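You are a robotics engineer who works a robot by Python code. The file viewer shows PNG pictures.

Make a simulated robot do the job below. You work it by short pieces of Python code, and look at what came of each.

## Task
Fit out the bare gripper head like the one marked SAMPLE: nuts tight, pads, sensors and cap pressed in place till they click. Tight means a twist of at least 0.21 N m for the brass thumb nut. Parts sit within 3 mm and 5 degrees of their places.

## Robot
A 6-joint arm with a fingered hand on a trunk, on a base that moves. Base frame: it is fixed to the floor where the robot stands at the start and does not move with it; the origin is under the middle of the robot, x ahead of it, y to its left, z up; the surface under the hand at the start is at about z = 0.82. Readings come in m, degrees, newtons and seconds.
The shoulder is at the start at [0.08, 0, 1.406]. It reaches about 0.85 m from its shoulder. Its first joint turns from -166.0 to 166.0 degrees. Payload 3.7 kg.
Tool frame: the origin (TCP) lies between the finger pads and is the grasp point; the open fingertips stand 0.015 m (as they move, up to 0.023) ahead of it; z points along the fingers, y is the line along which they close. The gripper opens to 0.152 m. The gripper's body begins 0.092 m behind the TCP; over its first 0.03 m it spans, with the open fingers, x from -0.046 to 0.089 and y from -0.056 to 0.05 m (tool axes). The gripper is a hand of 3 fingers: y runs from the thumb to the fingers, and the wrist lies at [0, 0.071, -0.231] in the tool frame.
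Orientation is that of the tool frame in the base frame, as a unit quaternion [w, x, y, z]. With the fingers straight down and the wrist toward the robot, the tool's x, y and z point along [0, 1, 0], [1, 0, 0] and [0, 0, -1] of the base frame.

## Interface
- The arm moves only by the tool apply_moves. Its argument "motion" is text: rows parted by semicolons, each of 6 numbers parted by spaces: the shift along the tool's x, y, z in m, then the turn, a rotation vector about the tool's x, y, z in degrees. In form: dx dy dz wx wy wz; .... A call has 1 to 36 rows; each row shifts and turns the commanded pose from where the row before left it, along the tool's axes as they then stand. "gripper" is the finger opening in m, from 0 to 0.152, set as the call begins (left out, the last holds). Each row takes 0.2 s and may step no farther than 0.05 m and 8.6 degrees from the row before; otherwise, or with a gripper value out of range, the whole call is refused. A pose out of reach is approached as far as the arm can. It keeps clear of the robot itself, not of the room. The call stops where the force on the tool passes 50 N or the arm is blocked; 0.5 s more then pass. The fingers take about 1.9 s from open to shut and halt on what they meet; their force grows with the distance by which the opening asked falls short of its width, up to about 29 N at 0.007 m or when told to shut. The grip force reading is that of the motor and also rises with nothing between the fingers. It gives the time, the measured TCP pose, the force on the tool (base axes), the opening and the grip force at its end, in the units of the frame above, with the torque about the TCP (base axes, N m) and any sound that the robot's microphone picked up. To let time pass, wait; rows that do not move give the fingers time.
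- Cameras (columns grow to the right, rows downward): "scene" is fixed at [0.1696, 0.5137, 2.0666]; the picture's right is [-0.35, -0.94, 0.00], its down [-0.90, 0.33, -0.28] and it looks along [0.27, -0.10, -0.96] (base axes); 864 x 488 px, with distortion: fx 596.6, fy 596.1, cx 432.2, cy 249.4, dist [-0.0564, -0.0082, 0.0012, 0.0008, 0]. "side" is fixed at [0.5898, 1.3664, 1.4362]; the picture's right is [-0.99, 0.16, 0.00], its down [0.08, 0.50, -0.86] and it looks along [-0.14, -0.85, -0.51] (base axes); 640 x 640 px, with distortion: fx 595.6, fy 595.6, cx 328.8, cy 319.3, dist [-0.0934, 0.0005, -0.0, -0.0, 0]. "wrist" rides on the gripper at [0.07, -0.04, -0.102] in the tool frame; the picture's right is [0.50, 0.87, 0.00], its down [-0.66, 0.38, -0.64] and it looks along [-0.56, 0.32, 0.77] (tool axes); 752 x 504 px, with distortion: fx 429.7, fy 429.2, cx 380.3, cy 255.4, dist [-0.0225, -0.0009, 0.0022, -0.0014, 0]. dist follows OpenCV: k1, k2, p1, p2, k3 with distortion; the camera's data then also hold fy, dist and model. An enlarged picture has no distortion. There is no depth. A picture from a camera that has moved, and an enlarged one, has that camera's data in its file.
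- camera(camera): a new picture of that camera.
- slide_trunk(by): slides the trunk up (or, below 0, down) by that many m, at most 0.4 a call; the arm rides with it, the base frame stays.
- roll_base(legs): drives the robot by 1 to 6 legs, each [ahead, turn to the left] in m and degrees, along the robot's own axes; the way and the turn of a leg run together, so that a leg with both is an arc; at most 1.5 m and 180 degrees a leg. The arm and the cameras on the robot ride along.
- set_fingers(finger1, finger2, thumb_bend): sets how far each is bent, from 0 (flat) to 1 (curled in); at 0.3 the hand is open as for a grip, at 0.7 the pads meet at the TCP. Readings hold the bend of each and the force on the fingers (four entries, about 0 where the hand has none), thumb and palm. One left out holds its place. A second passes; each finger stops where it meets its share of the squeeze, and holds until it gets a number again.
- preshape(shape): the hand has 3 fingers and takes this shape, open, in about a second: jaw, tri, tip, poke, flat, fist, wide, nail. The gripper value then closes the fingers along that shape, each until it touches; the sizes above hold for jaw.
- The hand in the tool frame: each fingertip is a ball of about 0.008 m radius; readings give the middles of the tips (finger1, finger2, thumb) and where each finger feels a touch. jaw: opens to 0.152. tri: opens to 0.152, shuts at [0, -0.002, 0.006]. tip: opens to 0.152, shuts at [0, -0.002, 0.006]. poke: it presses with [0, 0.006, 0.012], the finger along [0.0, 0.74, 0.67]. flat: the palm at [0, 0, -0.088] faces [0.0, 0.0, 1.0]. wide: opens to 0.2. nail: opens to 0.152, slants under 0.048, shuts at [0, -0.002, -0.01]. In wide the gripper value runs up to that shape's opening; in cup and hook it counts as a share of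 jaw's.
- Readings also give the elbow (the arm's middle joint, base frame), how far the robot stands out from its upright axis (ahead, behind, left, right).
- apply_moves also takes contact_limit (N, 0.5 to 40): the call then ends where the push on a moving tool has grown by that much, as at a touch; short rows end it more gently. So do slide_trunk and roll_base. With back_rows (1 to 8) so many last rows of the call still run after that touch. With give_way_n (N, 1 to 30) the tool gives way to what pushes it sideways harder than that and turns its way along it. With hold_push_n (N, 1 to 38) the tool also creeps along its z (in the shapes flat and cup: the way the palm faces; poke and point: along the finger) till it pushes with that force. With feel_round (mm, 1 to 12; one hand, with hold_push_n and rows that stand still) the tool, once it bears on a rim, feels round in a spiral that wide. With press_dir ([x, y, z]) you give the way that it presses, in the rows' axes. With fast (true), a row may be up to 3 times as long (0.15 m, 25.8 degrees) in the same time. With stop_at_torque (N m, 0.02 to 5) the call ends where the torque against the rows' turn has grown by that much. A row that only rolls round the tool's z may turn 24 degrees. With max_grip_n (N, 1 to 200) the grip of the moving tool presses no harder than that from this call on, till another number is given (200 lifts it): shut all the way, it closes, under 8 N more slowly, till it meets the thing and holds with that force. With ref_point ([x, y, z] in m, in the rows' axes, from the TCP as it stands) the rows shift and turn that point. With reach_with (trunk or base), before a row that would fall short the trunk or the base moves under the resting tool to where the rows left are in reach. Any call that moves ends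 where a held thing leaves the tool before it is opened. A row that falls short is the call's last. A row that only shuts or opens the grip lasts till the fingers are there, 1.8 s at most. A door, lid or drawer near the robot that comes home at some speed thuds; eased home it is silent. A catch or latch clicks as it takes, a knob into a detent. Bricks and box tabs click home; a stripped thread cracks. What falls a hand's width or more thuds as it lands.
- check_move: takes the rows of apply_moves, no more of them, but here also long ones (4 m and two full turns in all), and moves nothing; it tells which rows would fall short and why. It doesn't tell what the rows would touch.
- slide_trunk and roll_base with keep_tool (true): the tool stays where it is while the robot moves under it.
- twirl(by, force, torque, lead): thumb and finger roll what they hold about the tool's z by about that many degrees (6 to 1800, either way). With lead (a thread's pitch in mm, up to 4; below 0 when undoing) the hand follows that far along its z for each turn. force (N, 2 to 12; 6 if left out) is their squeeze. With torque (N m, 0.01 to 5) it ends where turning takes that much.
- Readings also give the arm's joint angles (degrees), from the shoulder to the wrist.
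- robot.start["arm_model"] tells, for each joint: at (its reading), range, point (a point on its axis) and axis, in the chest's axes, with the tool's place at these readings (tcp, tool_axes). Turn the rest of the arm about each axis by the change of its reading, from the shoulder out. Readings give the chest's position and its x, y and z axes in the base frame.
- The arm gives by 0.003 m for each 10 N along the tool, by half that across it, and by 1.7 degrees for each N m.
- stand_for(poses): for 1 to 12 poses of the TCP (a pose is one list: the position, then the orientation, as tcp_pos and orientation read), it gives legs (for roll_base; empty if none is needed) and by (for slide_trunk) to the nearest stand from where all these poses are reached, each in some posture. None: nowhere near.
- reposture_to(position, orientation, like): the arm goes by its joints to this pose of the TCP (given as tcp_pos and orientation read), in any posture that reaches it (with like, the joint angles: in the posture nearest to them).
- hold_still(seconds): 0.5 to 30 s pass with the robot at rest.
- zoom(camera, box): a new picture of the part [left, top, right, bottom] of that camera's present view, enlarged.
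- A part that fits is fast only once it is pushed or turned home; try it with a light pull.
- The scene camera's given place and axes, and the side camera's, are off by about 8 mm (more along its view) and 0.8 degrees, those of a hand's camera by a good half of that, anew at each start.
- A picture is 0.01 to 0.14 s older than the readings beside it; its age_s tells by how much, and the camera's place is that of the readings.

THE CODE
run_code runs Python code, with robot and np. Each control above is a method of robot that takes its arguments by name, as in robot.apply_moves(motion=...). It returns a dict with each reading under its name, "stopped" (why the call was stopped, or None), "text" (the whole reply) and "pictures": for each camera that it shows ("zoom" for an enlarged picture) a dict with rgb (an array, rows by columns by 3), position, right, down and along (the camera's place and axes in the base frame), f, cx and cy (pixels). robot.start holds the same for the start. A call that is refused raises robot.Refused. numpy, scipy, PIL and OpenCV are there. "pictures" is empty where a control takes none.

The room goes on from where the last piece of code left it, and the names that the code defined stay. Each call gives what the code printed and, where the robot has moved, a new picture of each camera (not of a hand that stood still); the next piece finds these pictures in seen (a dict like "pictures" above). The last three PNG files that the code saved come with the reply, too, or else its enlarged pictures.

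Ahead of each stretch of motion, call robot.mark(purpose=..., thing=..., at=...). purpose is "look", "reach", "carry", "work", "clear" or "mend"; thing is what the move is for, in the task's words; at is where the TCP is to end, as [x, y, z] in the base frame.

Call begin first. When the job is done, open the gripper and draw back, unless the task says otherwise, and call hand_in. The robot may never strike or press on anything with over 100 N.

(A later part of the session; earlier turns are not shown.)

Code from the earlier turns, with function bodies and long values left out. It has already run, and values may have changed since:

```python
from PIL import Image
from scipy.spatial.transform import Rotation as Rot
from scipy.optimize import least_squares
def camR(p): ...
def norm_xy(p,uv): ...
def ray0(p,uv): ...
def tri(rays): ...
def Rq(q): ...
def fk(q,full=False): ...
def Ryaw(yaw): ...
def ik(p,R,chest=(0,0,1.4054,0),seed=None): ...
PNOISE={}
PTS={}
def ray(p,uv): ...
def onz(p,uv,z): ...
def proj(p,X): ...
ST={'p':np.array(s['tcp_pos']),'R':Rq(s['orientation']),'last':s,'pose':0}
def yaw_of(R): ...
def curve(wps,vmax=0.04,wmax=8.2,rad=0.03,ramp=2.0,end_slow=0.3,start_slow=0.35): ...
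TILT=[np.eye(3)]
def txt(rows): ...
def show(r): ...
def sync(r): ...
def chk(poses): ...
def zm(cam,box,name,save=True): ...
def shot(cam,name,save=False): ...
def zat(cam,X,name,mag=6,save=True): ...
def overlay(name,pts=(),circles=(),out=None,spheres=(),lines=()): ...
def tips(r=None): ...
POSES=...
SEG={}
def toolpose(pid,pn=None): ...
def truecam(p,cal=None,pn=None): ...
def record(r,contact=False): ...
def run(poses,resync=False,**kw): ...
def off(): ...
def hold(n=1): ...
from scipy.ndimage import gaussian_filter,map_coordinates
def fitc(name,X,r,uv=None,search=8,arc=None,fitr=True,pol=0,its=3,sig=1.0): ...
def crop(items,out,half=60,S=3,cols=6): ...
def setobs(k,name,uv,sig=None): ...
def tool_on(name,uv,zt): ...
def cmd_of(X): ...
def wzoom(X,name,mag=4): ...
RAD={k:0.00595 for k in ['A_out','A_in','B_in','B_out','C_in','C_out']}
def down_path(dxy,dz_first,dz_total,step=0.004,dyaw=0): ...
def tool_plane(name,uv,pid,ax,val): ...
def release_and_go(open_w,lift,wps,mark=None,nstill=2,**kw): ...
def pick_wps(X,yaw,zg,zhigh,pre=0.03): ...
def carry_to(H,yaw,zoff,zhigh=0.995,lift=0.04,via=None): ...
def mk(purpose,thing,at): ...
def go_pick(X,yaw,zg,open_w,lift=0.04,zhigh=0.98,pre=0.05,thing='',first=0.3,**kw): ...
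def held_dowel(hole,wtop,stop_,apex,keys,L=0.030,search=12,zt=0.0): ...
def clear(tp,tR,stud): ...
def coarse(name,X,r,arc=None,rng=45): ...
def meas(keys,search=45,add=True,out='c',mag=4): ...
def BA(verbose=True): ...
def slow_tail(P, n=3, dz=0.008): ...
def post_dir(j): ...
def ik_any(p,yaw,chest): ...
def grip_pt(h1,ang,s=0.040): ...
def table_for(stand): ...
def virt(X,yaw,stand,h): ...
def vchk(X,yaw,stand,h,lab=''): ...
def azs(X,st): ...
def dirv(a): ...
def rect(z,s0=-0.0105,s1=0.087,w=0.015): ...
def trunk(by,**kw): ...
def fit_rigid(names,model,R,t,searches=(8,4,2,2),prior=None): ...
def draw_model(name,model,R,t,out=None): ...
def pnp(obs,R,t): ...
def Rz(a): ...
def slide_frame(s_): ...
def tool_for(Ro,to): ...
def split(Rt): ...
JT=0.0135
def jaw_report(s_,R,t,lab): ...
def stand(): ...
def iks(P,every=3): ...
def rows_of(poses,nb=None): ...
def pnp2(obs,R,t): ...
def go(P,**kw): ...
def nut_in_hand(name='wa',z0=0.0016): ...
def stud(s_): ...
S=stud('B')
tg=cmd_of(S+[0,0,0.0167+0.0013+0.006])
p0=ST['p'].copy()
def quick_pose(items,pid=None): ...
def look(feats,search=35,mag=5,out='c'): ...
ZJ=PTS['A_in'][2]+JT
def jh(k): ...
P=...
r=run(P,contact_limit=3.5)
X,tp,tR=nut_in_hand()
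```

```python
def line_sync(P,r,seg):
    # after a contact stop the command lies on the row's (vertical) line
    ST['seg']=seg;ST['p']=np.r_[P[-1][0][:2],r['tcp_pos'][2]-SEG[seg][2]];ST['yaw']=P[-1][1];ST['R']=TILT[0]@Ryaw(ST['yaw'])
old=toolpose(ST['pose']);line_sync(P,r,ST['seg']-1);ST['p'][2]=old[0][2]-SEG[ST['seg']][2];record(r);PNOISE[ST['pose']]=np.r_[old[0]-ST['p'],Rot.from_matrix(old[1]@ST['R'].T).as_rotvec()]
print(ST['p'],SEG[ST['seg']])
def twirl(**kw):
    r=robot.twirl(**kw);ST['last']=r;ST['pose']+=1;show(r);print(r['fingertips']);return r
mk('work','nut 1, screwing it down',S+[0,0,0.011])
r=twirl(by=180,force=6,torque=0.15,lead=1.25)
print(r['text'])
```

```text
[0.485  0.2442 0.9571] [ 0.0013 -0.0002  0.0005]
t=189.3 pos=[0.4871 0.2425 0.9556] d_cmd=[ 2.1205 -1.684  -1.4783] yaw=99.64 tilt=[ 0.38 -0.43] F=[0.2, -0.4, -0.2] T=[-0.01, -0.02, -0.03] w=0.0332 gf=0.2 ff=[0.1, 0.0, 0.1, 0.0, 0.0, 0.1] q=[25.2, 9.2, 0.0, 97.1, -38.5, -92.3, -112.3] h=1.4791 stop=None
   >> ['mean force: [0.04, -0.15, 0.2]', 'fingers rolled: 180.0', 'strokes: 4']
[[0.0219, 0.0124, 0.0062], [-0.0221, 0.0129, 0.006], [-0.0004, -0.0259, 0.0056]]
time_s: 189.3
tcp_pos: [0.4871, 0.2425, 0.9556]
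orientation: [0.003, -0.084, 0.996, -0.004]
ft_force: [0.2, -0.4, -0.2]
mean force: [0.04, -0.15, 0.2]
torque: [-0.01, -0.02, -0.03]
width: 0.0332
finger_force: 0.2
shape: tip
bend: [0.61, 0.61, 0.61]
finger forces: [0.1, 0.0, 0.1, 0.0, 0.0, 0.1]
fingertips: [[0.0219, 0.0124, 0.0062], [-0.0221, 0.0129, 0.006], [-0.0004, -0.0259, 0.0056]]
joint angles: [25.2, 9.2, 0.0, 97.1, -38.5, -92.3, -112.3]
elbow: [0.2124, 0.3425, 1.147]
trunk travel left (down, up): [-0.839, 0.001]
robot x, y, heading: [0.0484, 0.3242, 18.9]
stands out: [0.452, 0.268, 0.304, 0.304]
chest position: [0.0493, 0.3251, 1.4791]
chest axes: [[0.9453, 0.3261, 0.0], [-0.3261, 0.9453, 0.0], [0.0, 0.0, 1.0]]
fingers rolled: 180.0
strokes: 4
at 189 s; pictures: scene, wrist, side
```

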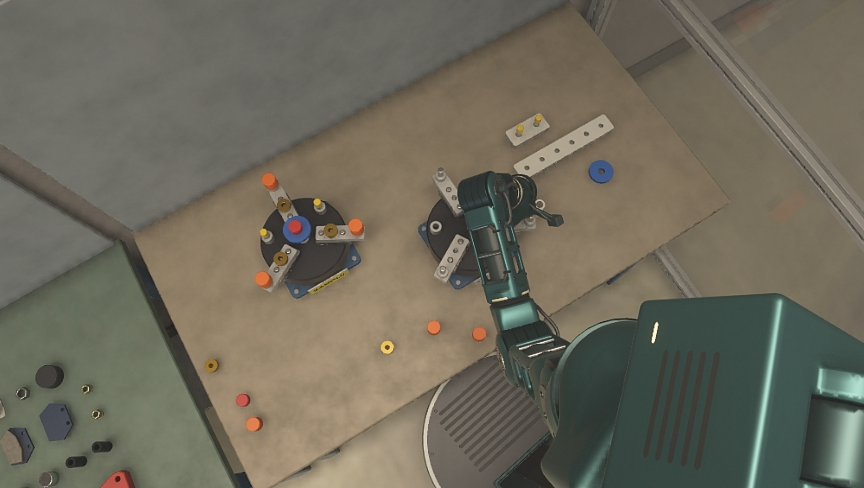

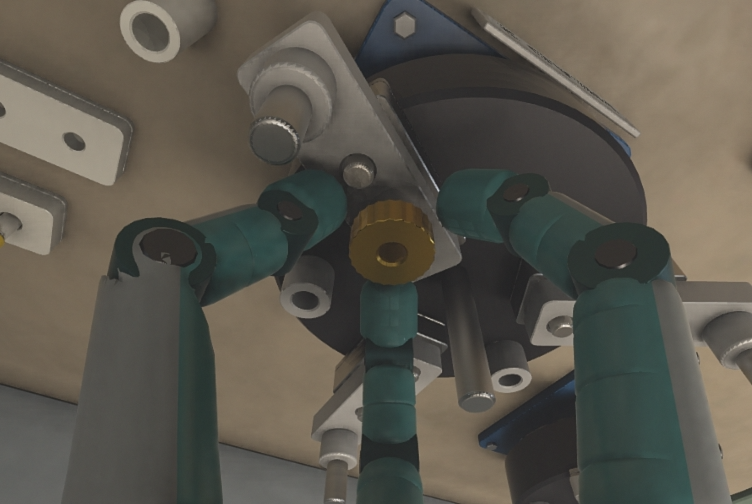

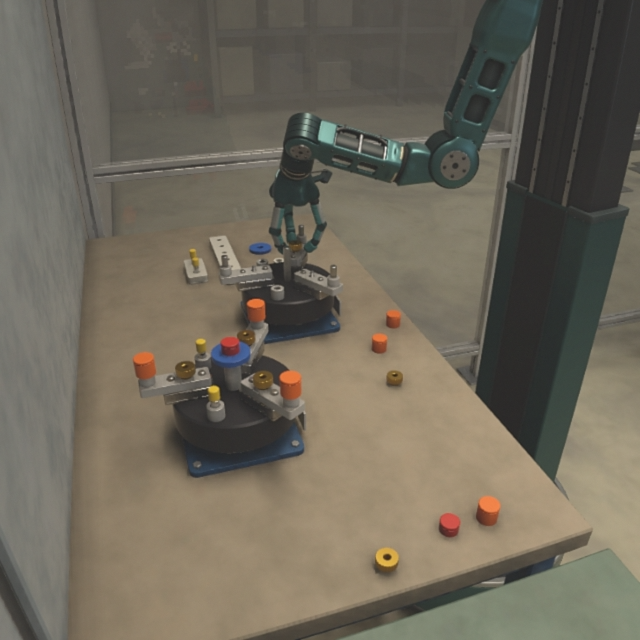

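```python
sync(r);ST['seg']+=1;SEG[ST['seg']]=np.zeros(3);record(r)
def nut_z_side(s_,z0,name='sn',show_=True):
    X0=np.r_[stud(s_)[:2],z0];p=zat('side',X0,name,6,False)
    g=[gaussian_filter(p['rgb'][:,:,c].astype(float),0.8) for c in range(3)]
    t=np.radians(np.arange(0,360,4.0));U=np.c_[np.cos(t),np.sin(t),0*t];zs=z0+np.arange(-0.004,0.004,0.00005);sc=[]
    for z in zs:
        X=np.r_[X0[:2],z];s=0
        for rr,dr in ((0.00513,0.0007),(0.0137,0.0007)):
            a=proj(p,X+(rr-dr)*U);b=proj(p,X+(rr+dr)*U)
            s+=np.sqrt(np.sqrt(sum((map_coordinates(c,a.T[::-1],order=1)-map_coordinates(c,b.T[::-1],order=1))**2 for c in g))).mean()
        sc.append(s)
    z=zs[np.argmax(sc)]
    if show_:
        X=np.r_[X0[:2],z];overlay(name,circles=[(X,0.00513),(X,0.0138)]);im=Image.open(name+'_o.png');c=(proj(p,X)*2).astype(int)
        im.crop((c[0]-200,c[1]-130,c[0]+200,c[1]+190)).resize((800,640),Image.BICUBIC).save(name+'_o.png')
    return z
print(nut_z_side('B',0.956))
RAD['spacer']=0.0083
tp,tR=look([('S1',PTS['S1'],0.01147,None,0.2),('Bo',jh('B_out'),0.00628,[(170,10)],0.3),('post',PTS['post'],0.00573,None,0.3),('S2',PTS['S2'],0.01147,[(-60,200)],0.3)])
p=zm('wrist',[300,180,488,306],'wa');X,tp,tR=nut_in_hand();print('nut - stud',(X-stud('B'))*1000,tp,(tp-stud('B'))*1000)
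o,d=ray('wa',proj('wa',X));print('axis height',tri([(o,d),(stud('B'),np.array([0,0,1.]))]))
```

```text
0.95695
S1 d [ 1.01 -1.21  0.  ] dia 22.89 in 0.93
Bo d [ 2.19 -1.    0.  ] dia 12.56 in 1.0
post d [ 0.81 -2.01  0.  ] dia 11.34 in 0.88
S2 d [ 0.97 -1.9   0.  ] dia 22.94 in 0.92
dev [-1.74  0.87  0.63] [ 0.04 -0.02 -0.04] res [-0.   0.3  1.3 -1.8 -0.   0.5 -0.1  0.1]
hole [ 0.71   -0.0584 -0.7279] dia 10.487994958518465 0.1498776032182789 0.9583333333333334
nut - stud [-0.7822 -0.4981 12.2645] [0.4854 0.2434 0.9562] [-0.0868 -0.3269 11.5403]
axis height (array([0.4854, 0.2438, 0.9559]), [np.float64(7.23426437055757e-05), np.float64(7.234264370563292e-05)])
at 189 s; pictures: sn_o.png, c.png, wa.png
```

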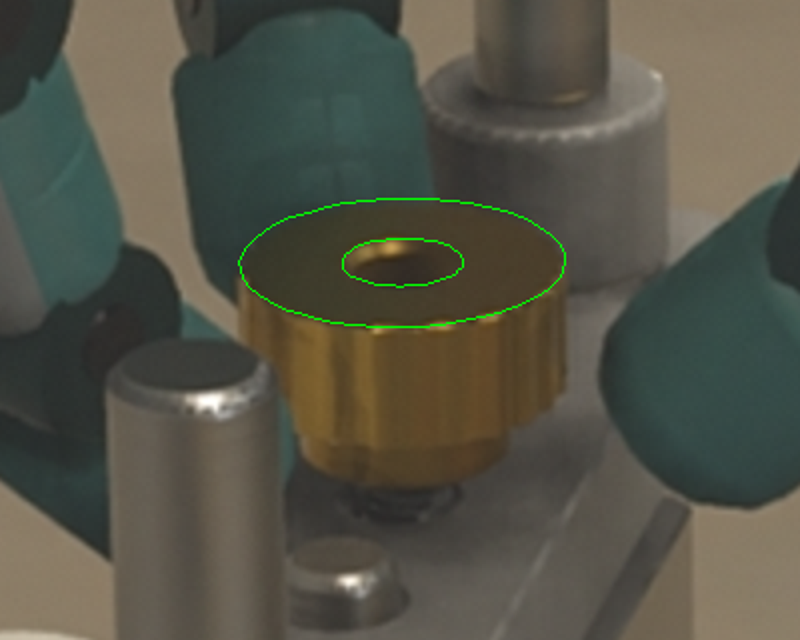

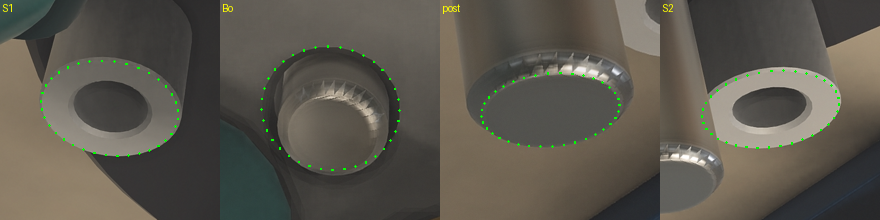

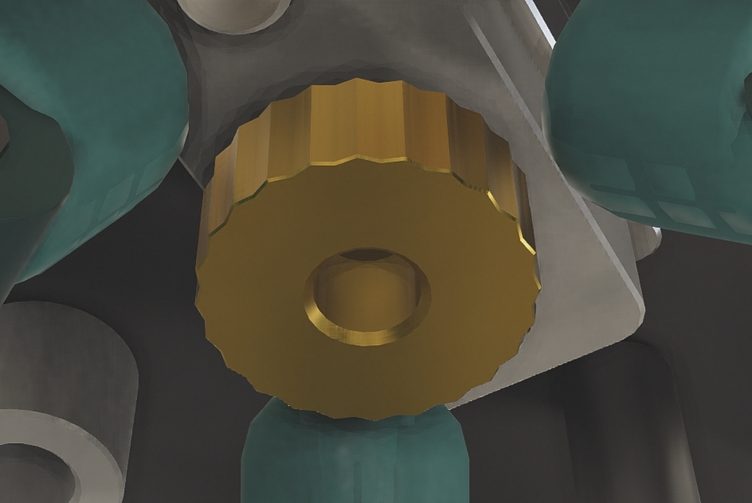

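```python
ST['p']=tp.copy();ST['yaw']=100.0;ST['R']=Ryaw(100.0);record(ST['last']);PNOISE[ST['pose']]=np.zeros(6);TILT[0]=np.eye(3)
def roll_poses(y1,step,d=None):
    y0=ST['yaw'];n=max(2,int(np.ceil(abs(y1-y0)/step+0.9)));v=np.ones(n);v[0]=v[-1]=0.55
    s=np.cumsum(v)/v.sum();d=np.zeros(3) if d is None else np.array(d)
    return [(ST['p']+d*x,y0+(y1-y0)*x) for x in s]
def runq(poses,**kw):
    rows,p,R=rows_of(poses)
    rows=[np.where(np.abs(x)<2e-6,0,x) for x in rows]
    r=robot.apply_moves(motion=txt(rows),**kw)
    ST['p'],ST['R'],ST['yaw']=p,R,poses[-1][1];ST['last']=r;ST['pose']+=1
    y=yaw_of(Rq(r['orientation']))%360
    if r['stopped']: ST['yaw']=y;ST['R']=TILT[0]@Ryaw(y)
    record(r)
    snd=[l for l in r['text'].split('\n') if 'sound' in l.lower()]
    print(f"t={r['time_s']} d={((np.array(r['tcp_pos'])-ST['p'])*1000).round(1)} yaw={y:.1f} F={r['ft_force']} Tz={r['torque'][2]} w={r['width']} ff={[r['finger forces'][i] for i in (0,1,4)]}",r['stopped'] or '',snd or '')
    return r
def stroke(hi,lo,grip=8,tq=0.15,step=10,openw=0.036,d=None):
    if abs(ST['yaw']-hi)>0.5:
        runq((hold(1) if ST['last']['width']<0.03 else [])+roll_poses(hi,12,d),gripper=openw)
    r=runq(hold(2)+roll_poses(lo,step),gripper=0.0,max_grip_n=grip,stop_at_torque=tq)
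    return r
chk(roll_poses(157,8)+[(ST['p'],y) for y in np.arange(150,84,-8.0)])
mk('work','nut 1, screwing it down',S+[0,0,0.011])
for i in range(3):
    r=stroke(157,86)
    if r['stopped']: break
print(nut_z_side('B',0.956))
```

```text
18 rows; every row is in reach
fingertips at the last pose, as now bent (base frame): [[0.465, 0.258, 0.95], [0.509, 0.255, 0.951], [0.484, 0.217, 0.951]]
t=191.0 d=[ 1.9 -0.6 -0.1] yaw=157.2 F=[-0.3, 0.5, -0.6] Tz=-0.03 w=0.0343 ff=[0.0, 0.0, 0.0]  
t=194.0 d=[ 1.2 -0.8 -0.7] yaw=85.6 F=[-1.9, -1.9, -0.4] Tz=-0.01 w=0.0228 ff=[6.6, 4.5, 6.5]  
t=196.8 d=[ 1.2 -0.8  2.2] yaw=156.7 F=[-0.2, -0.3, 0.5] Tz=-0.01 w=0.0349 ff=[0.1, 0.1, 0.0]  
t=199.8 d=[ 1.  -1.8  0.4] yaw=85.5 F=[-0.7, -2.5, 1.0] Tz=0.03 w=0.0237 ff=[7.1, 6.2, 7.2]  
t=202.9 d=[ 1.3 -1.8  0.8] yaw=156.8 F=[-0.2, 0.1, 0.4] Tz=0.02 w=0.0355 ff=[0.0, 0.0, 0.0]  
t=206.0 d=[ 0.4 -1.1  0.2] yaw=85.4 F=[-1.2, -1.8, 1.0] Tz=0.05 w=0.023 ff=[7.0, 6.6, 7.5]  
0.9562999999999999
at 206 s; pictures: scene, wrist, side, sn_o.png
```

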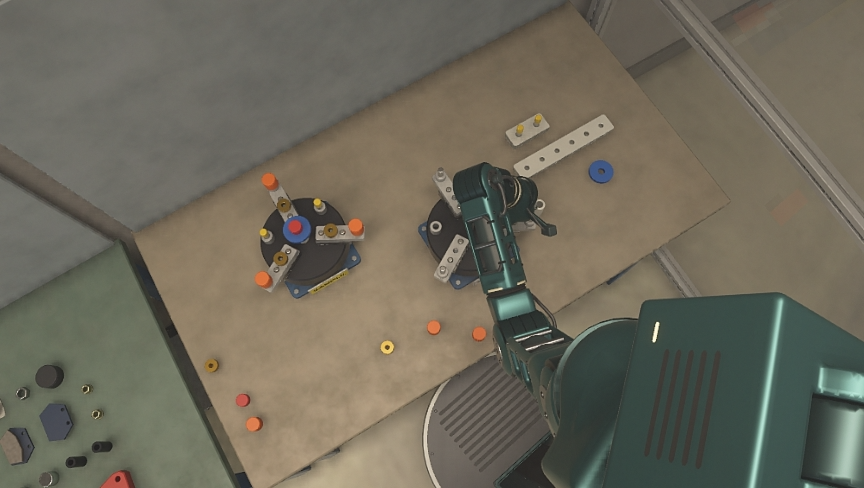

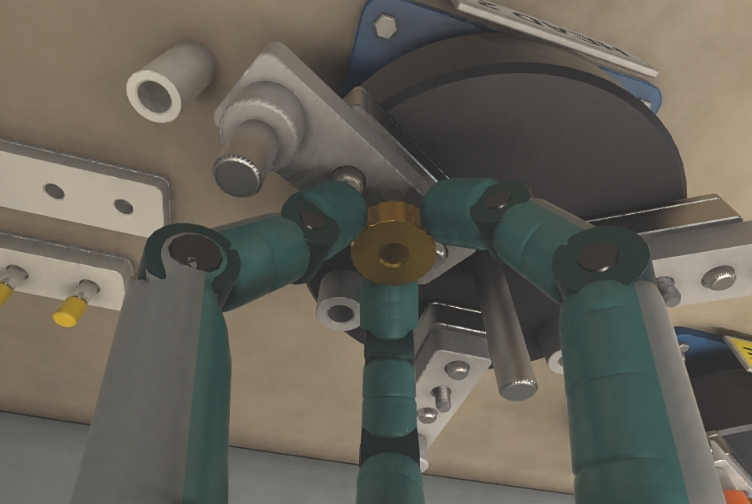

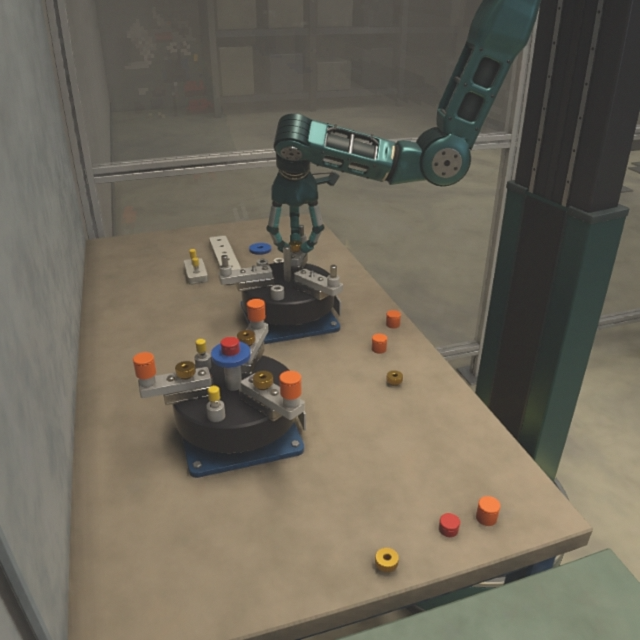

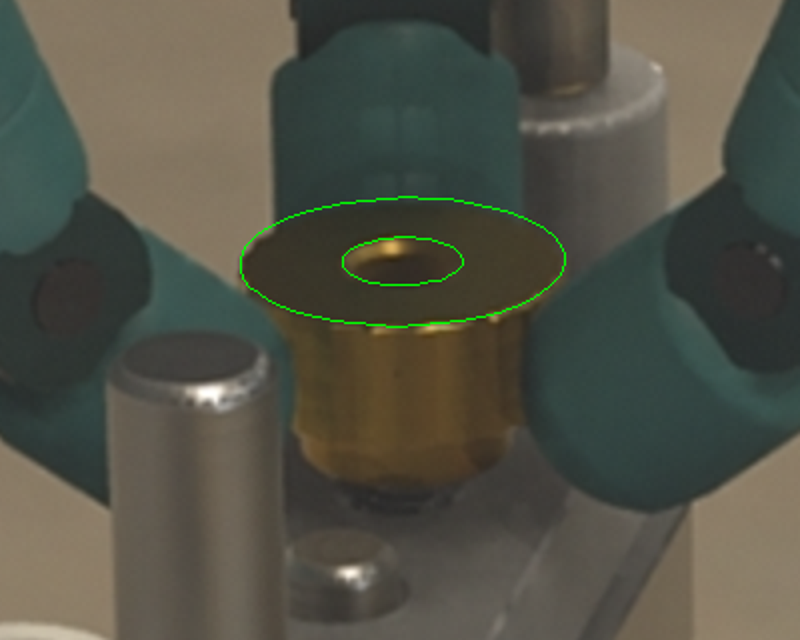

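```python
z=0.9563
for i in range(14):
    r=stroke(157,86,step=11 if z>0.9532 else 8,d=[-0.0003,-0.0005,0] if i==0 else None)
    z=nut_z_side('B',z,show_=False);print('   z',round(z,5))
    if r['stopped'] or abs(r['torque'][2])>0.1 or z<0.9527: break
z=nut_z_side('B',z)
```

```text
t=208.8 d=[ 0.2 -1.8  0.3] yaw=157.0 F=[-0.1, 0.0, -0.2] Tz=0.01 w=0.0356 ff=[0.1, 0.0, 0.0]  
t=211.9 d=[-0.5 -0.1  0.4] yaw=85.6 F=[-2.2, 0.7, 0.4] Tz=0.03 w=0.0226 ff=[7.5, 7.3, 7.4]  
   z 0.95595
t=214.8 d=[0.  0.3 1.1] yaw=156.8 F=[0.8, -0.4, -0.3] Tz=-0.01 w=0.0338 ff=[0.1, 0.1, 0.0]  
t=218.1 d=[ 0.5  0.6 -0.3] yaw=85.6 F=[-0.9, 0.8, 0.8] Tz=0.01 w=0.0216 ff=[6.9, 7.0, 6.3]  
   z 0.9558
t=221.0 d=[ 1.2 -1.2  0.6] yaw=156.7 F=[0.0, -0.7, 0.1] Tz=0.0 w=0.036 ff=[0.1, 0.0, 0.0]  
t=224.0 d=[ 0.   0.2 -0.1] yaw=85.8 F=[-1.6, 1.7, -0.2] Tz=0.03 w=0.0223 ff=[8.4, 7.4, 6.1]  
   z 0.9555
t=226.9 d=[ 0.5 -0.2  0.1] yaw=156.8 F=[0.8, 0.1, 0.9] Tz=0.02 w=0.0364 ff=[0.0, 0.0, 0.0]  
t=229.8 d=[-0.5  0.3  0.3] yaw=85.6 F=[-2.1, 1.5, -0.2] Tz=0.0 w=0.0215 ff=[7.3, 7.6, 8.3]  
   z 0.9552
t=232.6 d=[ 0.6 -0.8  0.2] yaw=157.0 F=[-0.2, -0.3, -0.1] Tz=-0.01 w=0.0354 ff=[0.0, 0.0, 0.0]  
t=235.7 d=[-0.1 -0.9  0.6] yaw=85.6 F=[-2.0, 0.4, 1.0] Tz=0.05 w=0.0219 ff=[5.8, 7.4, 7.4]  
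   z 0.95495
t=238.6 d=[ 0.   0.3 -0.5] yaw=156.8 F=[-0.1, 0.4, 0.3] Tz=0.04 w=0.034 ff=[0.0, 0.0, 0.0]  
t=242.1 d=[ 1.2  0.5 -0.5] yaw=85.9 F=[-0.5, 0.5, 0.2] Tz=0.04 w=0.0218 ff=[5.3, 6.1, 5.7]  
   z 0.9547
t=245.4 d=[ 0.7 -0.2  2.3] yaw=156.7 F=[1.1, 0.1, 0.0] Tz=-0.01 w=0.0364 ff=[0.0, 0.0, 0.0]  
t=248.7 d=[ 0.3 -0.6 -0.4] yaw=85.8 F=[1.4, -1.2, 1.0] Tz=-0.01 w=0.0248 ff=[7.6, 6.9, 8.2]  
   z 0.95445
t=251.7 d=[-0.8  0.5  1.6] yaw=156.7 F=[-1.0, 0.1, 0.8] Tz=-0.02 w=0.035 ff=[0.0, 0.0, 0.0]  
t=254.6 d=[-1.8  0.3 -0.1] yaw=85.9 F=[0.0, 0.0, 0.5] Tz=0.03 w=0.023 ff=[5.4, 5.3, 6.0]  
   z 0.9542
t=257.5 d=[0.2 0.1 0.4] yaw=156.8 F=[0.6, -0.5, 0.0] Tz=0.01 w=0.0344 ff=[0.0, 0.0, 0.1]  
t=261.0 d=[-1.  -0.1  0.6] yaw=86.0 F=[0.0, 0.1, 0.1] Tz=0.04 w=0.0234 ff=[7.9, 7.6, 6.8]  
   z 0.954
t=264.7 d=[ 0.8  0.4 -0.2] yaw=156.7 F=[0.3, 0.9, -0.4] Tz=0.01 w=0.0353 ff=[0.0, 0.0, 0.0]  
t=267.6 d=[ 0.6 -0.4  1.1] yaw=86.0 F=[0.5, 2.3, 0.5] Tz=0.06 w=0.0234 ff=[5.5, 6.2, 4.0]  
   z 0.95385
t=270.5 d=[-0.2  0.4  0.5] yaw=156.9 F=[0.1, -0.1, -0.1] Tz=-0.01 w=0.0358 ff=[0.1, 0.0, 0.1]  
t=274.3 d=[-0.2  0.8  0.3] yaw=86.2 F=[-1.9, 1.6, 0.0] Tz=0.05 w=0.0232 ff=[7.7, 6.4, 6.6]  
   z 0.9536
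t=277.3 d=[0.5 1.2 0.7] yaw=156.6 F=[-0.2, 1.2, 0.7] Tz=0.02 w=0.0362 ff=[0.1, 0.0, 0.0]  
t=280.2 d=[0.3 1.2 0.9] yaw=85.4 F=[-2.3, 0.4, 0.2] Tz=0.05 w=0.0223 ff=[4.9, 5.6, 5.1]  
   z 0.9534
t=283.6 d=[-0.5 -0.1  1.5] yaw=156.6 F=[-1.1, -0.2, 0.5] Tz=0.02 w=0.0352 ff=[0.0, 0.0, 0.1]  
t=286.9 d=[0.2 0.2 0.8] yaw=85.5 F=[-2.4, 1.9, -0.2] Tz=0.02 w=0.023 ff=[7.5, 7.2, 8.0]  
   z 0.95315
t=289.8 d=[ 0.4 -1.2  0.1] yaw=156.9 F=[0.0, 0.0, 0.3] Tz=-0.03 w=0.0353 ff=[0.0, 0.0, 0.0]  
t=293.1 d=[ 0.2 -1.2 -0.1] yaw=85.9 F=[0.5, -0.2, 0.9] Tz=0.04 w=0.024 ff=[3.9, 5.7, 5.7]  
   z 0.95285
at 293 s; pictures: scene, wrist, side, sn_o.png
```

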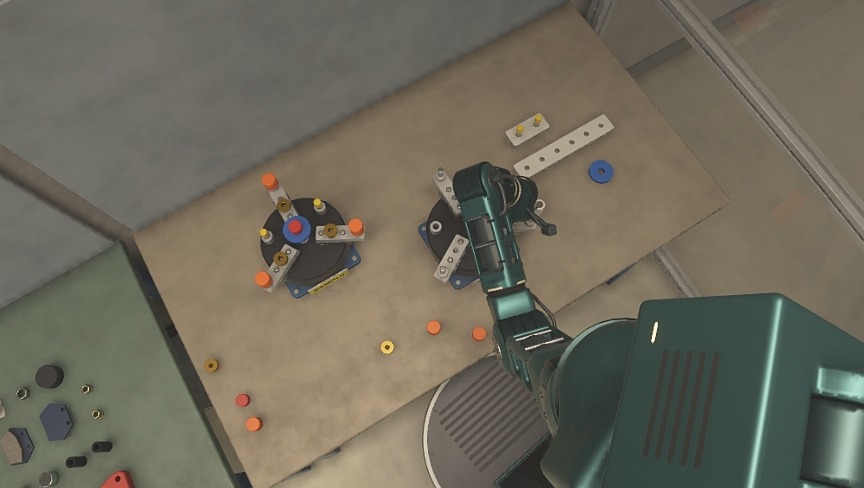

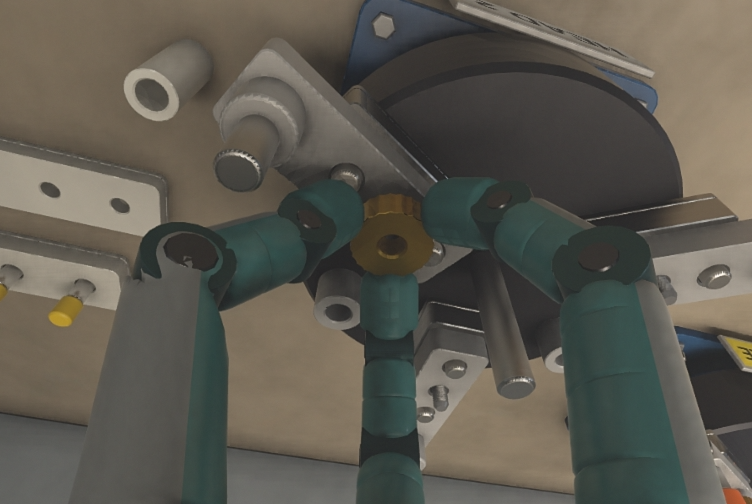

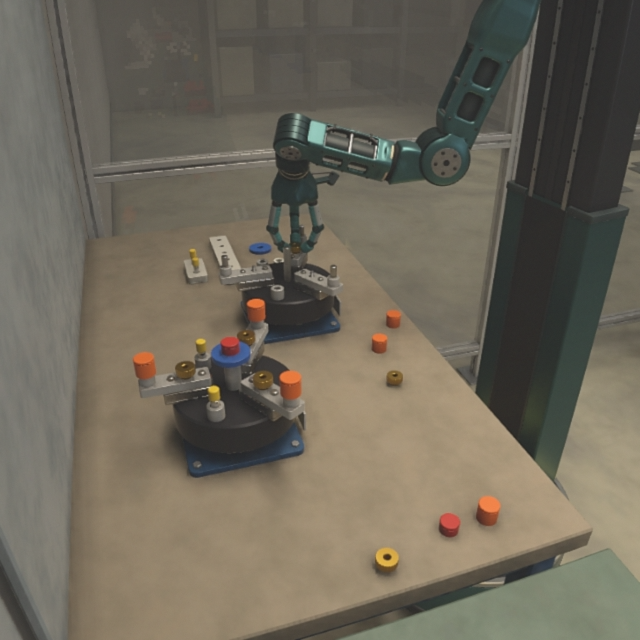

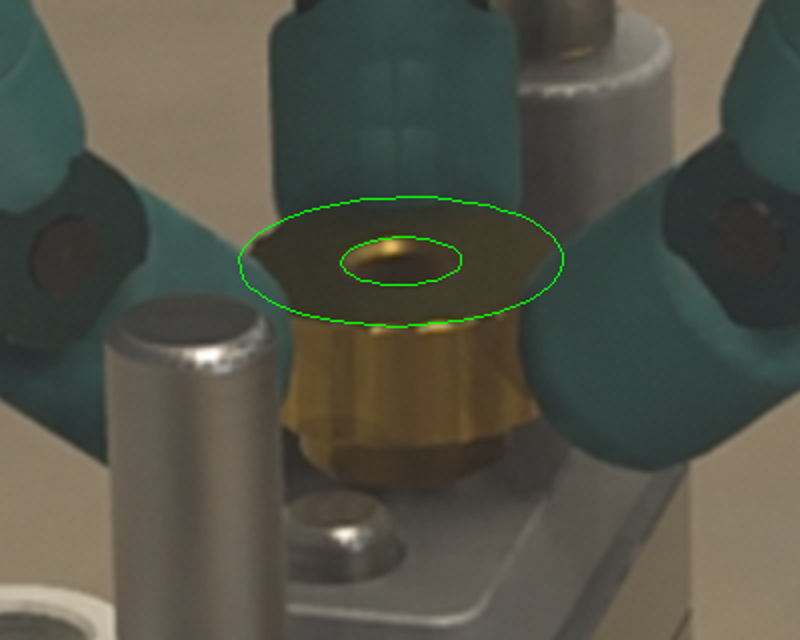

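```python
mk('work','brass thumb nut 1',ST['p'])
for i in range(3):
    r=stroke(157,86,step=8)
    if r['stopped']: break
print(r['text'])
print(nut_z_side('B',0.9525))
```

```text
t=296.0 d=[ 0.8 -1.6  0.4] yaw=156.9 F=[-0.8, 0.0, 0.4] Tz=0.0 w=0.0349 ff=[0.0, 0.0, 0.0]  
t=299.6 d=[-0.8 -0.1 -0.2] yaw=85.6 F=[-2.0, -0.7, -0.3] Tz=0.04 w=0.0242 ff=[6.9, 7.0, 7.8]  
t=302.5 d=[0.6 0.6 1.4] yaw=156.7 F=[0.0, 0.3, 0.0] Tz=-0.01 w=0.0352 ff=[0.1, 0.1, 0.1]  
t=306.0 d=[0.1 0.  0.4] yaw=86.0 F=[0.8, 1.0, 0.1] Tz=0.09 w=0.0218 ff=[7.5, 7.7, 5.6]  
t=308.8 d=[ 0.6 -0.4 -0. ] yaw=157.2 F=[-0.1, 0.5, 0.2] Tz=0.01 w=0.036 ff=[0.0, 0.0, 0.0]  
t=311.2 d=[ 0.6 -0.2  0.4] yaw=133.7 F=[0.7, 0.6, 0.3] Tz=0.04 w=0.0244 ff=[6.9, 8.4, 6.6] stopped in row 6: the torque grew by the amount asked; the commanded pose is now the measured one 
time_s: 311.2
tcp_pos: [0.4857, 0.2427, 0.9566]
orientation: [0.003, -0.372, 0.928, -0.006]
ft_force: [0.7, 0.6, 0.3]
torque: [-0.01, 0.01, 0.04]
width: 0.0244
finger_force: 8.7
shape: tip
bend: [0.64, 0.64, 0.64]
finger forces: [6.9, 8.4, 0.1, 0.0, 6.6, 0.1]
fingertips: [[0.017, 0.0095, 0.0058], [-0.017, 0.0103, 0.0057], [-0.0001, -0.0188, 0.0051]]
touch: [[0.0117, 0.0066, 0.0059], [-0.0132, 0.008, 0.0067], [0.0005, -0.0127, 0.0044]]
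joint angles: [29.3, 3.4, 0.0, 104.4, -23.4, -74.3, -144.3]
elbow: [0.1779, 0.3447, 1.1406]
joints allow a turn about the tool's z of: [70.0, -20.0]
trunk travel left (down, up): [-0.839, 0.001]
robot x, y, heading: [0.0484, 0.3242, 18.9]
stands out: [0.437, 0.268, 0.304, 0.312]
chest position: [0.049, 0.3254, 1.4782]
chest axes: [[0.9453, 0.3261, -0.0001], [-0.3261, 0.9453, 0.0002], [0.0001, -0.0002, 1.0]]
stopped in row 6: the torque grew by the amount asked; the commanded pose is now the measured one
0.9517
at 311 s; pictures: scene, wrist, side, sn_o.png
```

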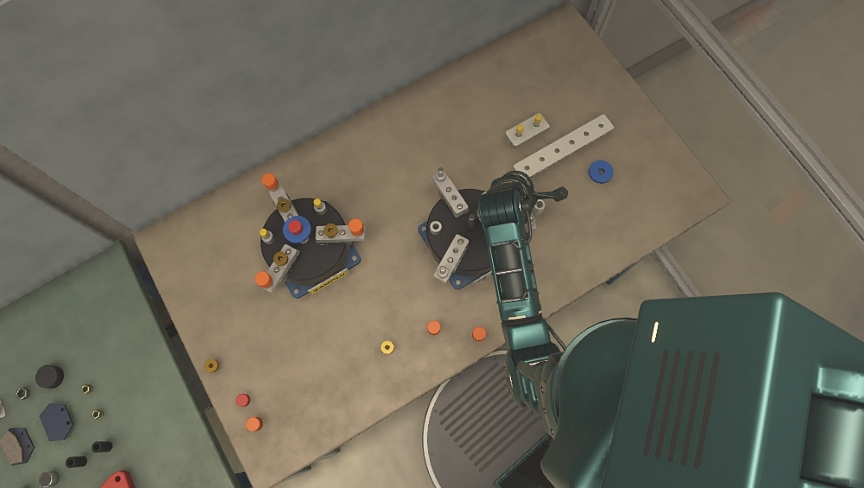

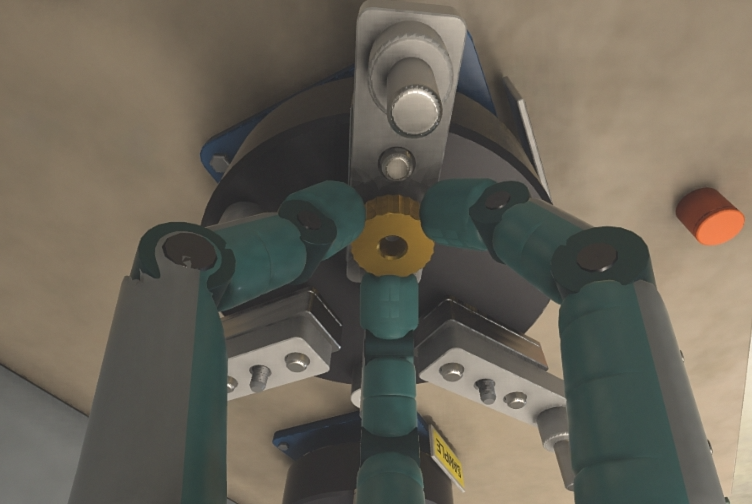

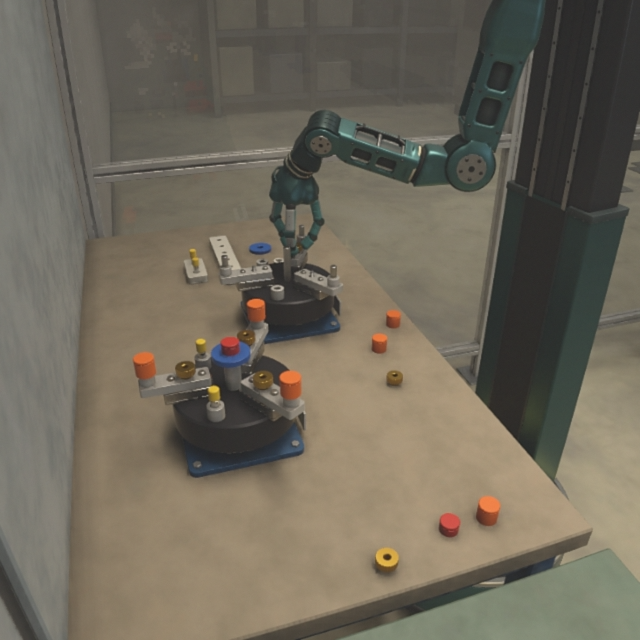

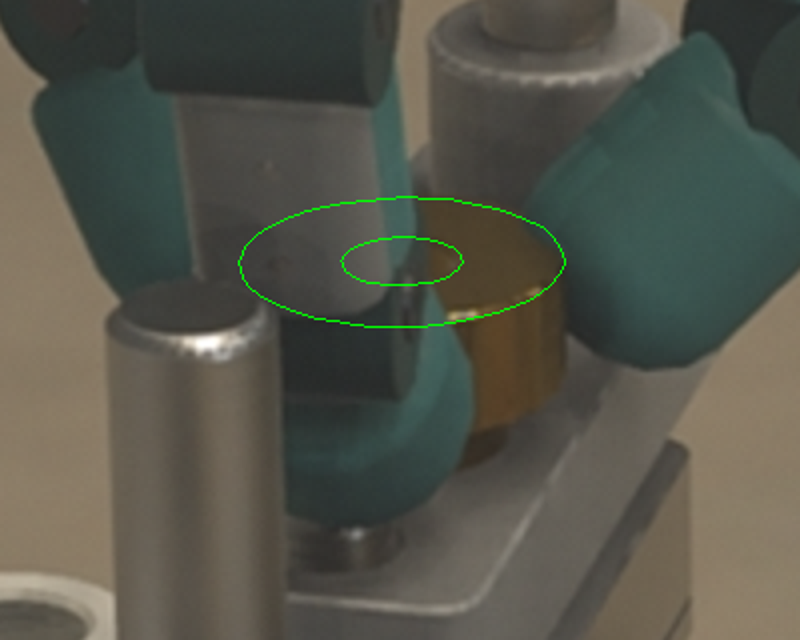

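```python
def tighten(deg=24,step=1.5,grip=13,tq=0.27):
    y0=ST['yaw'];n=int(deg/step)
    P=hold(3)+[(ST['p'].copy(),y0-step*(i+1)) for i in range(n)]
    P+= [P[-1]]*3
    return runq(P,gripper=0.0,max_grip_n=grip,stop_at_torque=tq)
r=tighten()
print(r['text'])
```

```text
t=318.1 d=[ 0.7 -0.1  0.2] yaw=110.2 F=[0.4, 1.1, 0.0] Tz=0.24 w=0.0234 ff=[12.8, 12.0, 12.4]  
time_s: 318.1
tcp_pos: [0.4858, 0.2428, 0.9564]
orientation: [0.004, -0.175, 0.984, -0.005]
ft_force: [0.4, 1.1, 0.0]
mean force: [0.55, 0.92, 0.44]
torque: [-0.04, -0.03, 0.24]
width: 0.0234
finger_force: 13.0
shape: tip
bend: [0.64, 0.64, 0.64]
finger forces: [12.8, 12.0, 0.0, 0.0, 12.4, 0.0]
fingertips: [[0.017, 0.0095, 0.0058], [-0.0174, 0.0101, 0.0057], [0.0001, -0.0183, 0.0057]]
touch: [[0.0134, 0.0064, 0.0057], [-0.0121, 0.0069, 0.006], [0.0014, -0.0132, 0.0065]]
joint angles: [26.1, 7.0, 0.0, 99.8, -35.3, -86.1, -121.2]
elbow: [0.2037, 0.3455, 1.1447]
joints allow a turn about the tool's z of: [50.0, -40.0]
trunk travel left (down, up): [-0.839, 0.001]
robot x, y, heading: [0.0484, 0.3242, 18.9]
stands out: [0.445, 0.268, 0.304, 0.304]
chest position: [0.049, 0.3259, 1.4782]
chest axes: [[0.9453, 0.3262, -0.0002], [-0.3262, 0.9453, -0.0002], [0.0001, 0.0002, 1.0]]
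at 318 s; pictures: scene, wrist, side
```

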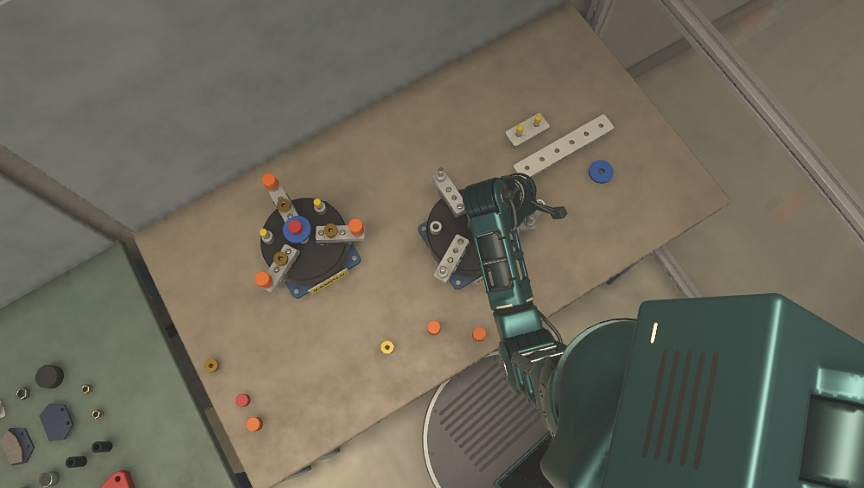

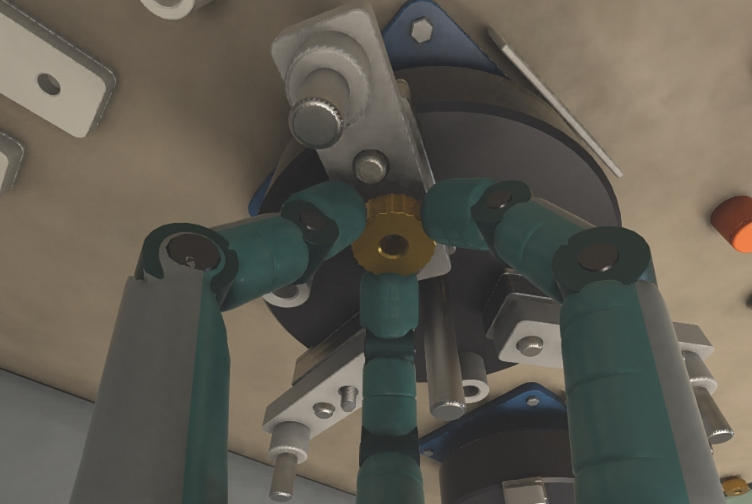

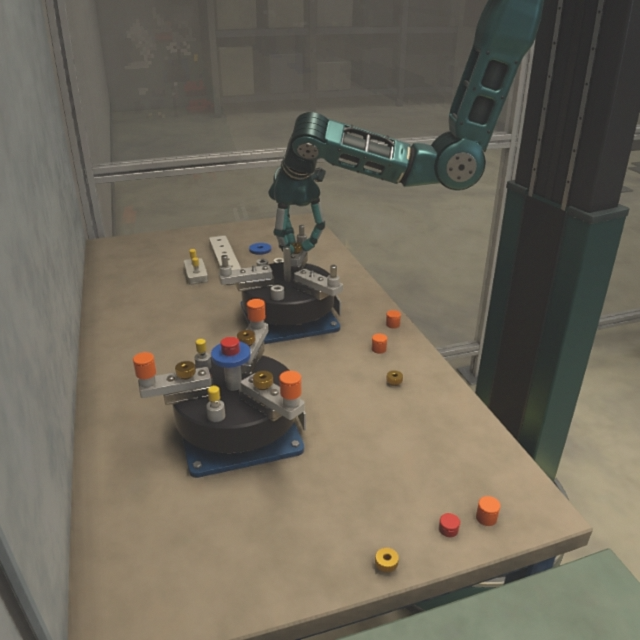

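```python
y0=ST['yaw']
P=[(ST['p'].copy(),y0-1.5*(i+1)) for i in range(6)];P+=[P[-1]]*2
r=runq(P,stop_at_torque=0.15)
ts=[r['torque'][2]]
for i in range(3):
    rr=robot.hold_still(seconds=0.5);ts.append(rr['torque'][2])
print(ts)
```

```text
t=320.2 d=[-0.8  0.1 -1.6] yaw=101.1 F=[-1.3, 1.1, -0.4] Tz=0.18 w=0.023 ff=[12.6, 12.7, 10.7]  
[0.18, 0.18, 0.22, 0.2]
at 322 s; pictures: scene, wrist, side
```

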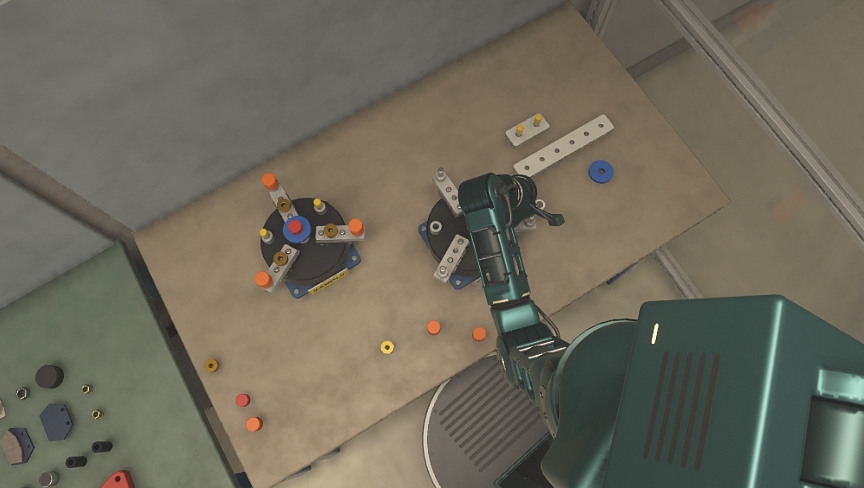

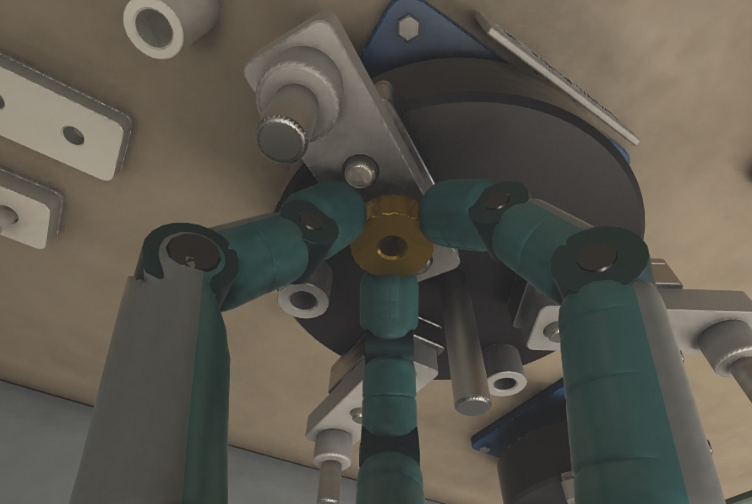

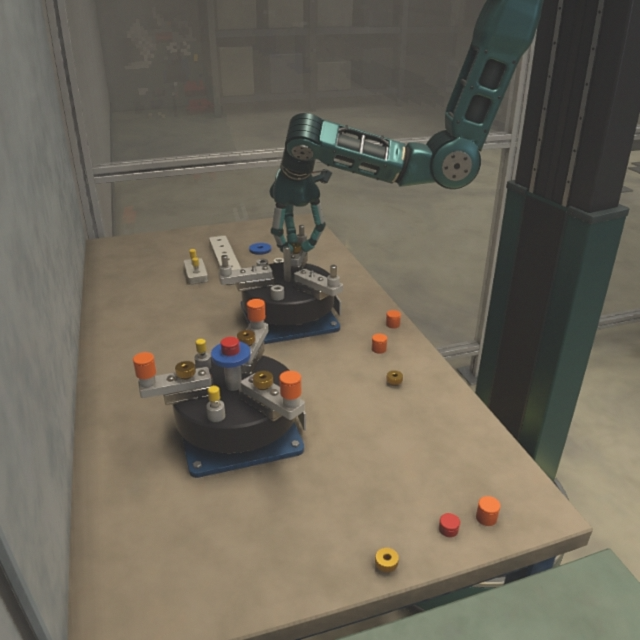

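```python
p=zm('wrist',[330,190,456,290],'fl0')
print(p['rgb'].shape)
```

```text
(503, 752, 3)
at 322 s; pictures: fl0.png
```

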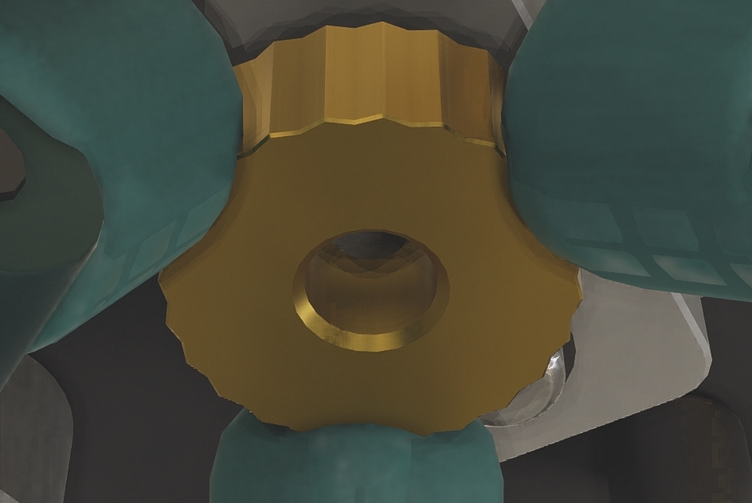

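```python
y0=ST['yaw']
P=hold(3)+[(ST['p'].copy(),y0-1.4*(i+1)) for i in range(5)];P+=[P[-1]]*3
r=runq(P,gripper=0.0,max_grip_n=19,stop_at_torque=0.17)
p=zm('wrist',[330,190,456,290],'fl1')
```

```text
t=324.8 d=[ 0.5 -0.1 -0.3] yaw=94.2 F=[1.8, -2.1, 1.1] Tz=0.27 w=0.0237 ff=[18.5, 18.9, 15.0]
at 325 s; pictures: scene, wrist, side, fl1.png
```

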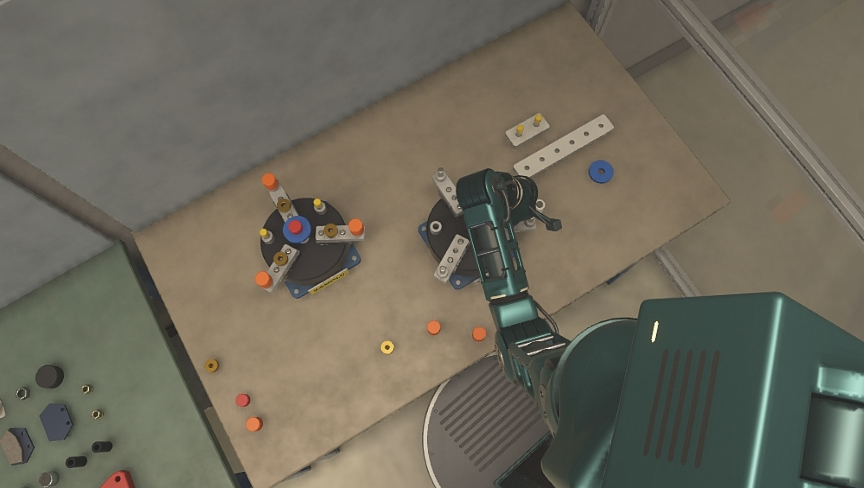

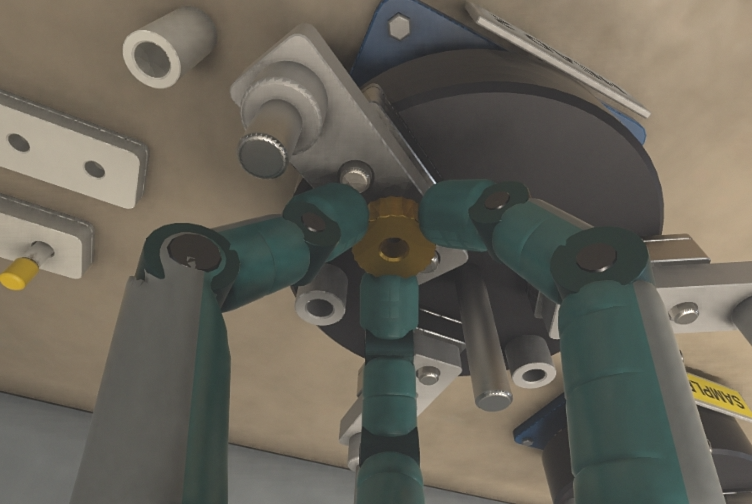

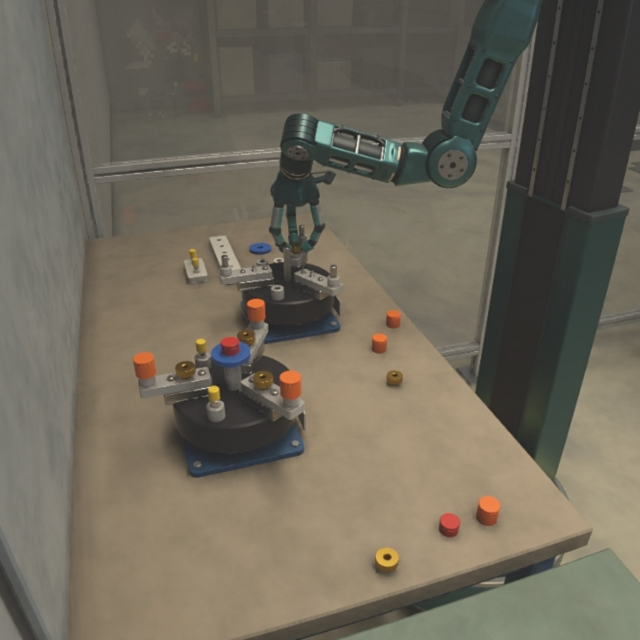

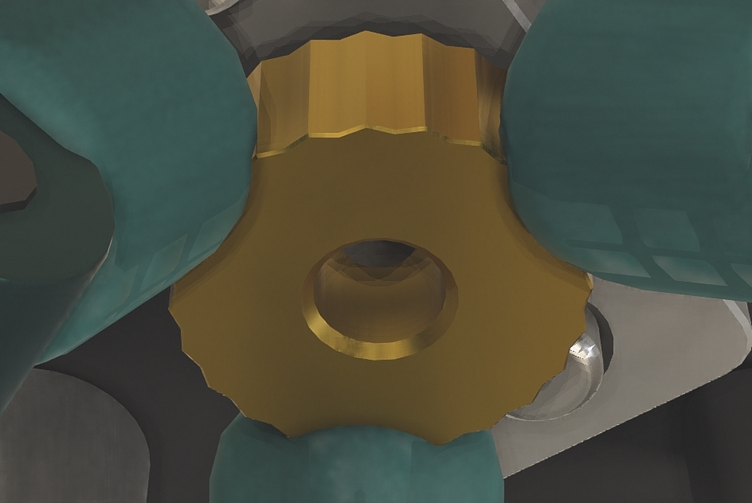

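```python
ts=[]
for i in range(3):
    rr=robot.hold_still(seconds=0.5);ts.append(rr['torque'])
print(ts, np.mean(ts,0)); print(rr['text'])
print(nut_z_side('B',0.9520))
```

```text
[[-0.02, 0.02, 0.26], [-0.01, 0.0, 0.26], [0.01, -0.04, 0.23]] [-0.0067 -0.0067  0.25  ]
time_s: 326.3
tcp_pos: [0.4855, 0.2428, 0.9559]
orientation: [0.004, -0.037, 0.999, -0.004]
ft_force: [2.0, -0.8, 0.4]
mean force: [1.87, -0.91, -0.12]
torque: [0.01, -0.04, 0.23]
width: 0.0237
finger_force: 19.4
shape: tip
bend: [0.65, 0.64, 0.64]
finger forces: [18.3, 18.6, 0.0, 0.0, 14.5, 0.0]
fingertips: [[0.0165, 0.0105, 0.0046], [-0.0173, 0.0104, 0.0057], [-0.0003, -0.018, 0.0047]]
touch: [[0.0117, 0.0079, 0.0054], [-0.0123, 0.0081, 0.0054], [0.0004, -0.0121, 0.0047]]
joint angles: [25.0, 9.9, 0.0, 95.9, -40.0, -95.2, -107.6]
elbow: [0.2175, 0.3419, 1.149]
trunk travel left (down, up): [-0.839, 0.001]
robot x, y, heading: [0.0484, 0.3242, 18.9]
stands out: [0.456, 0.268, 0.304, 0.304]
chest position: [0.0493, 0.3253, 1.4782]
chest axes: [[0.9453, 0.3261, -0.0003], [-0.3261, 0.9453, 0.0003], [0.0004, -0.0002, 1.0]]
0.9523999999999999
at 326 s; pictures: scene, wrist, side, sn_o.png
```

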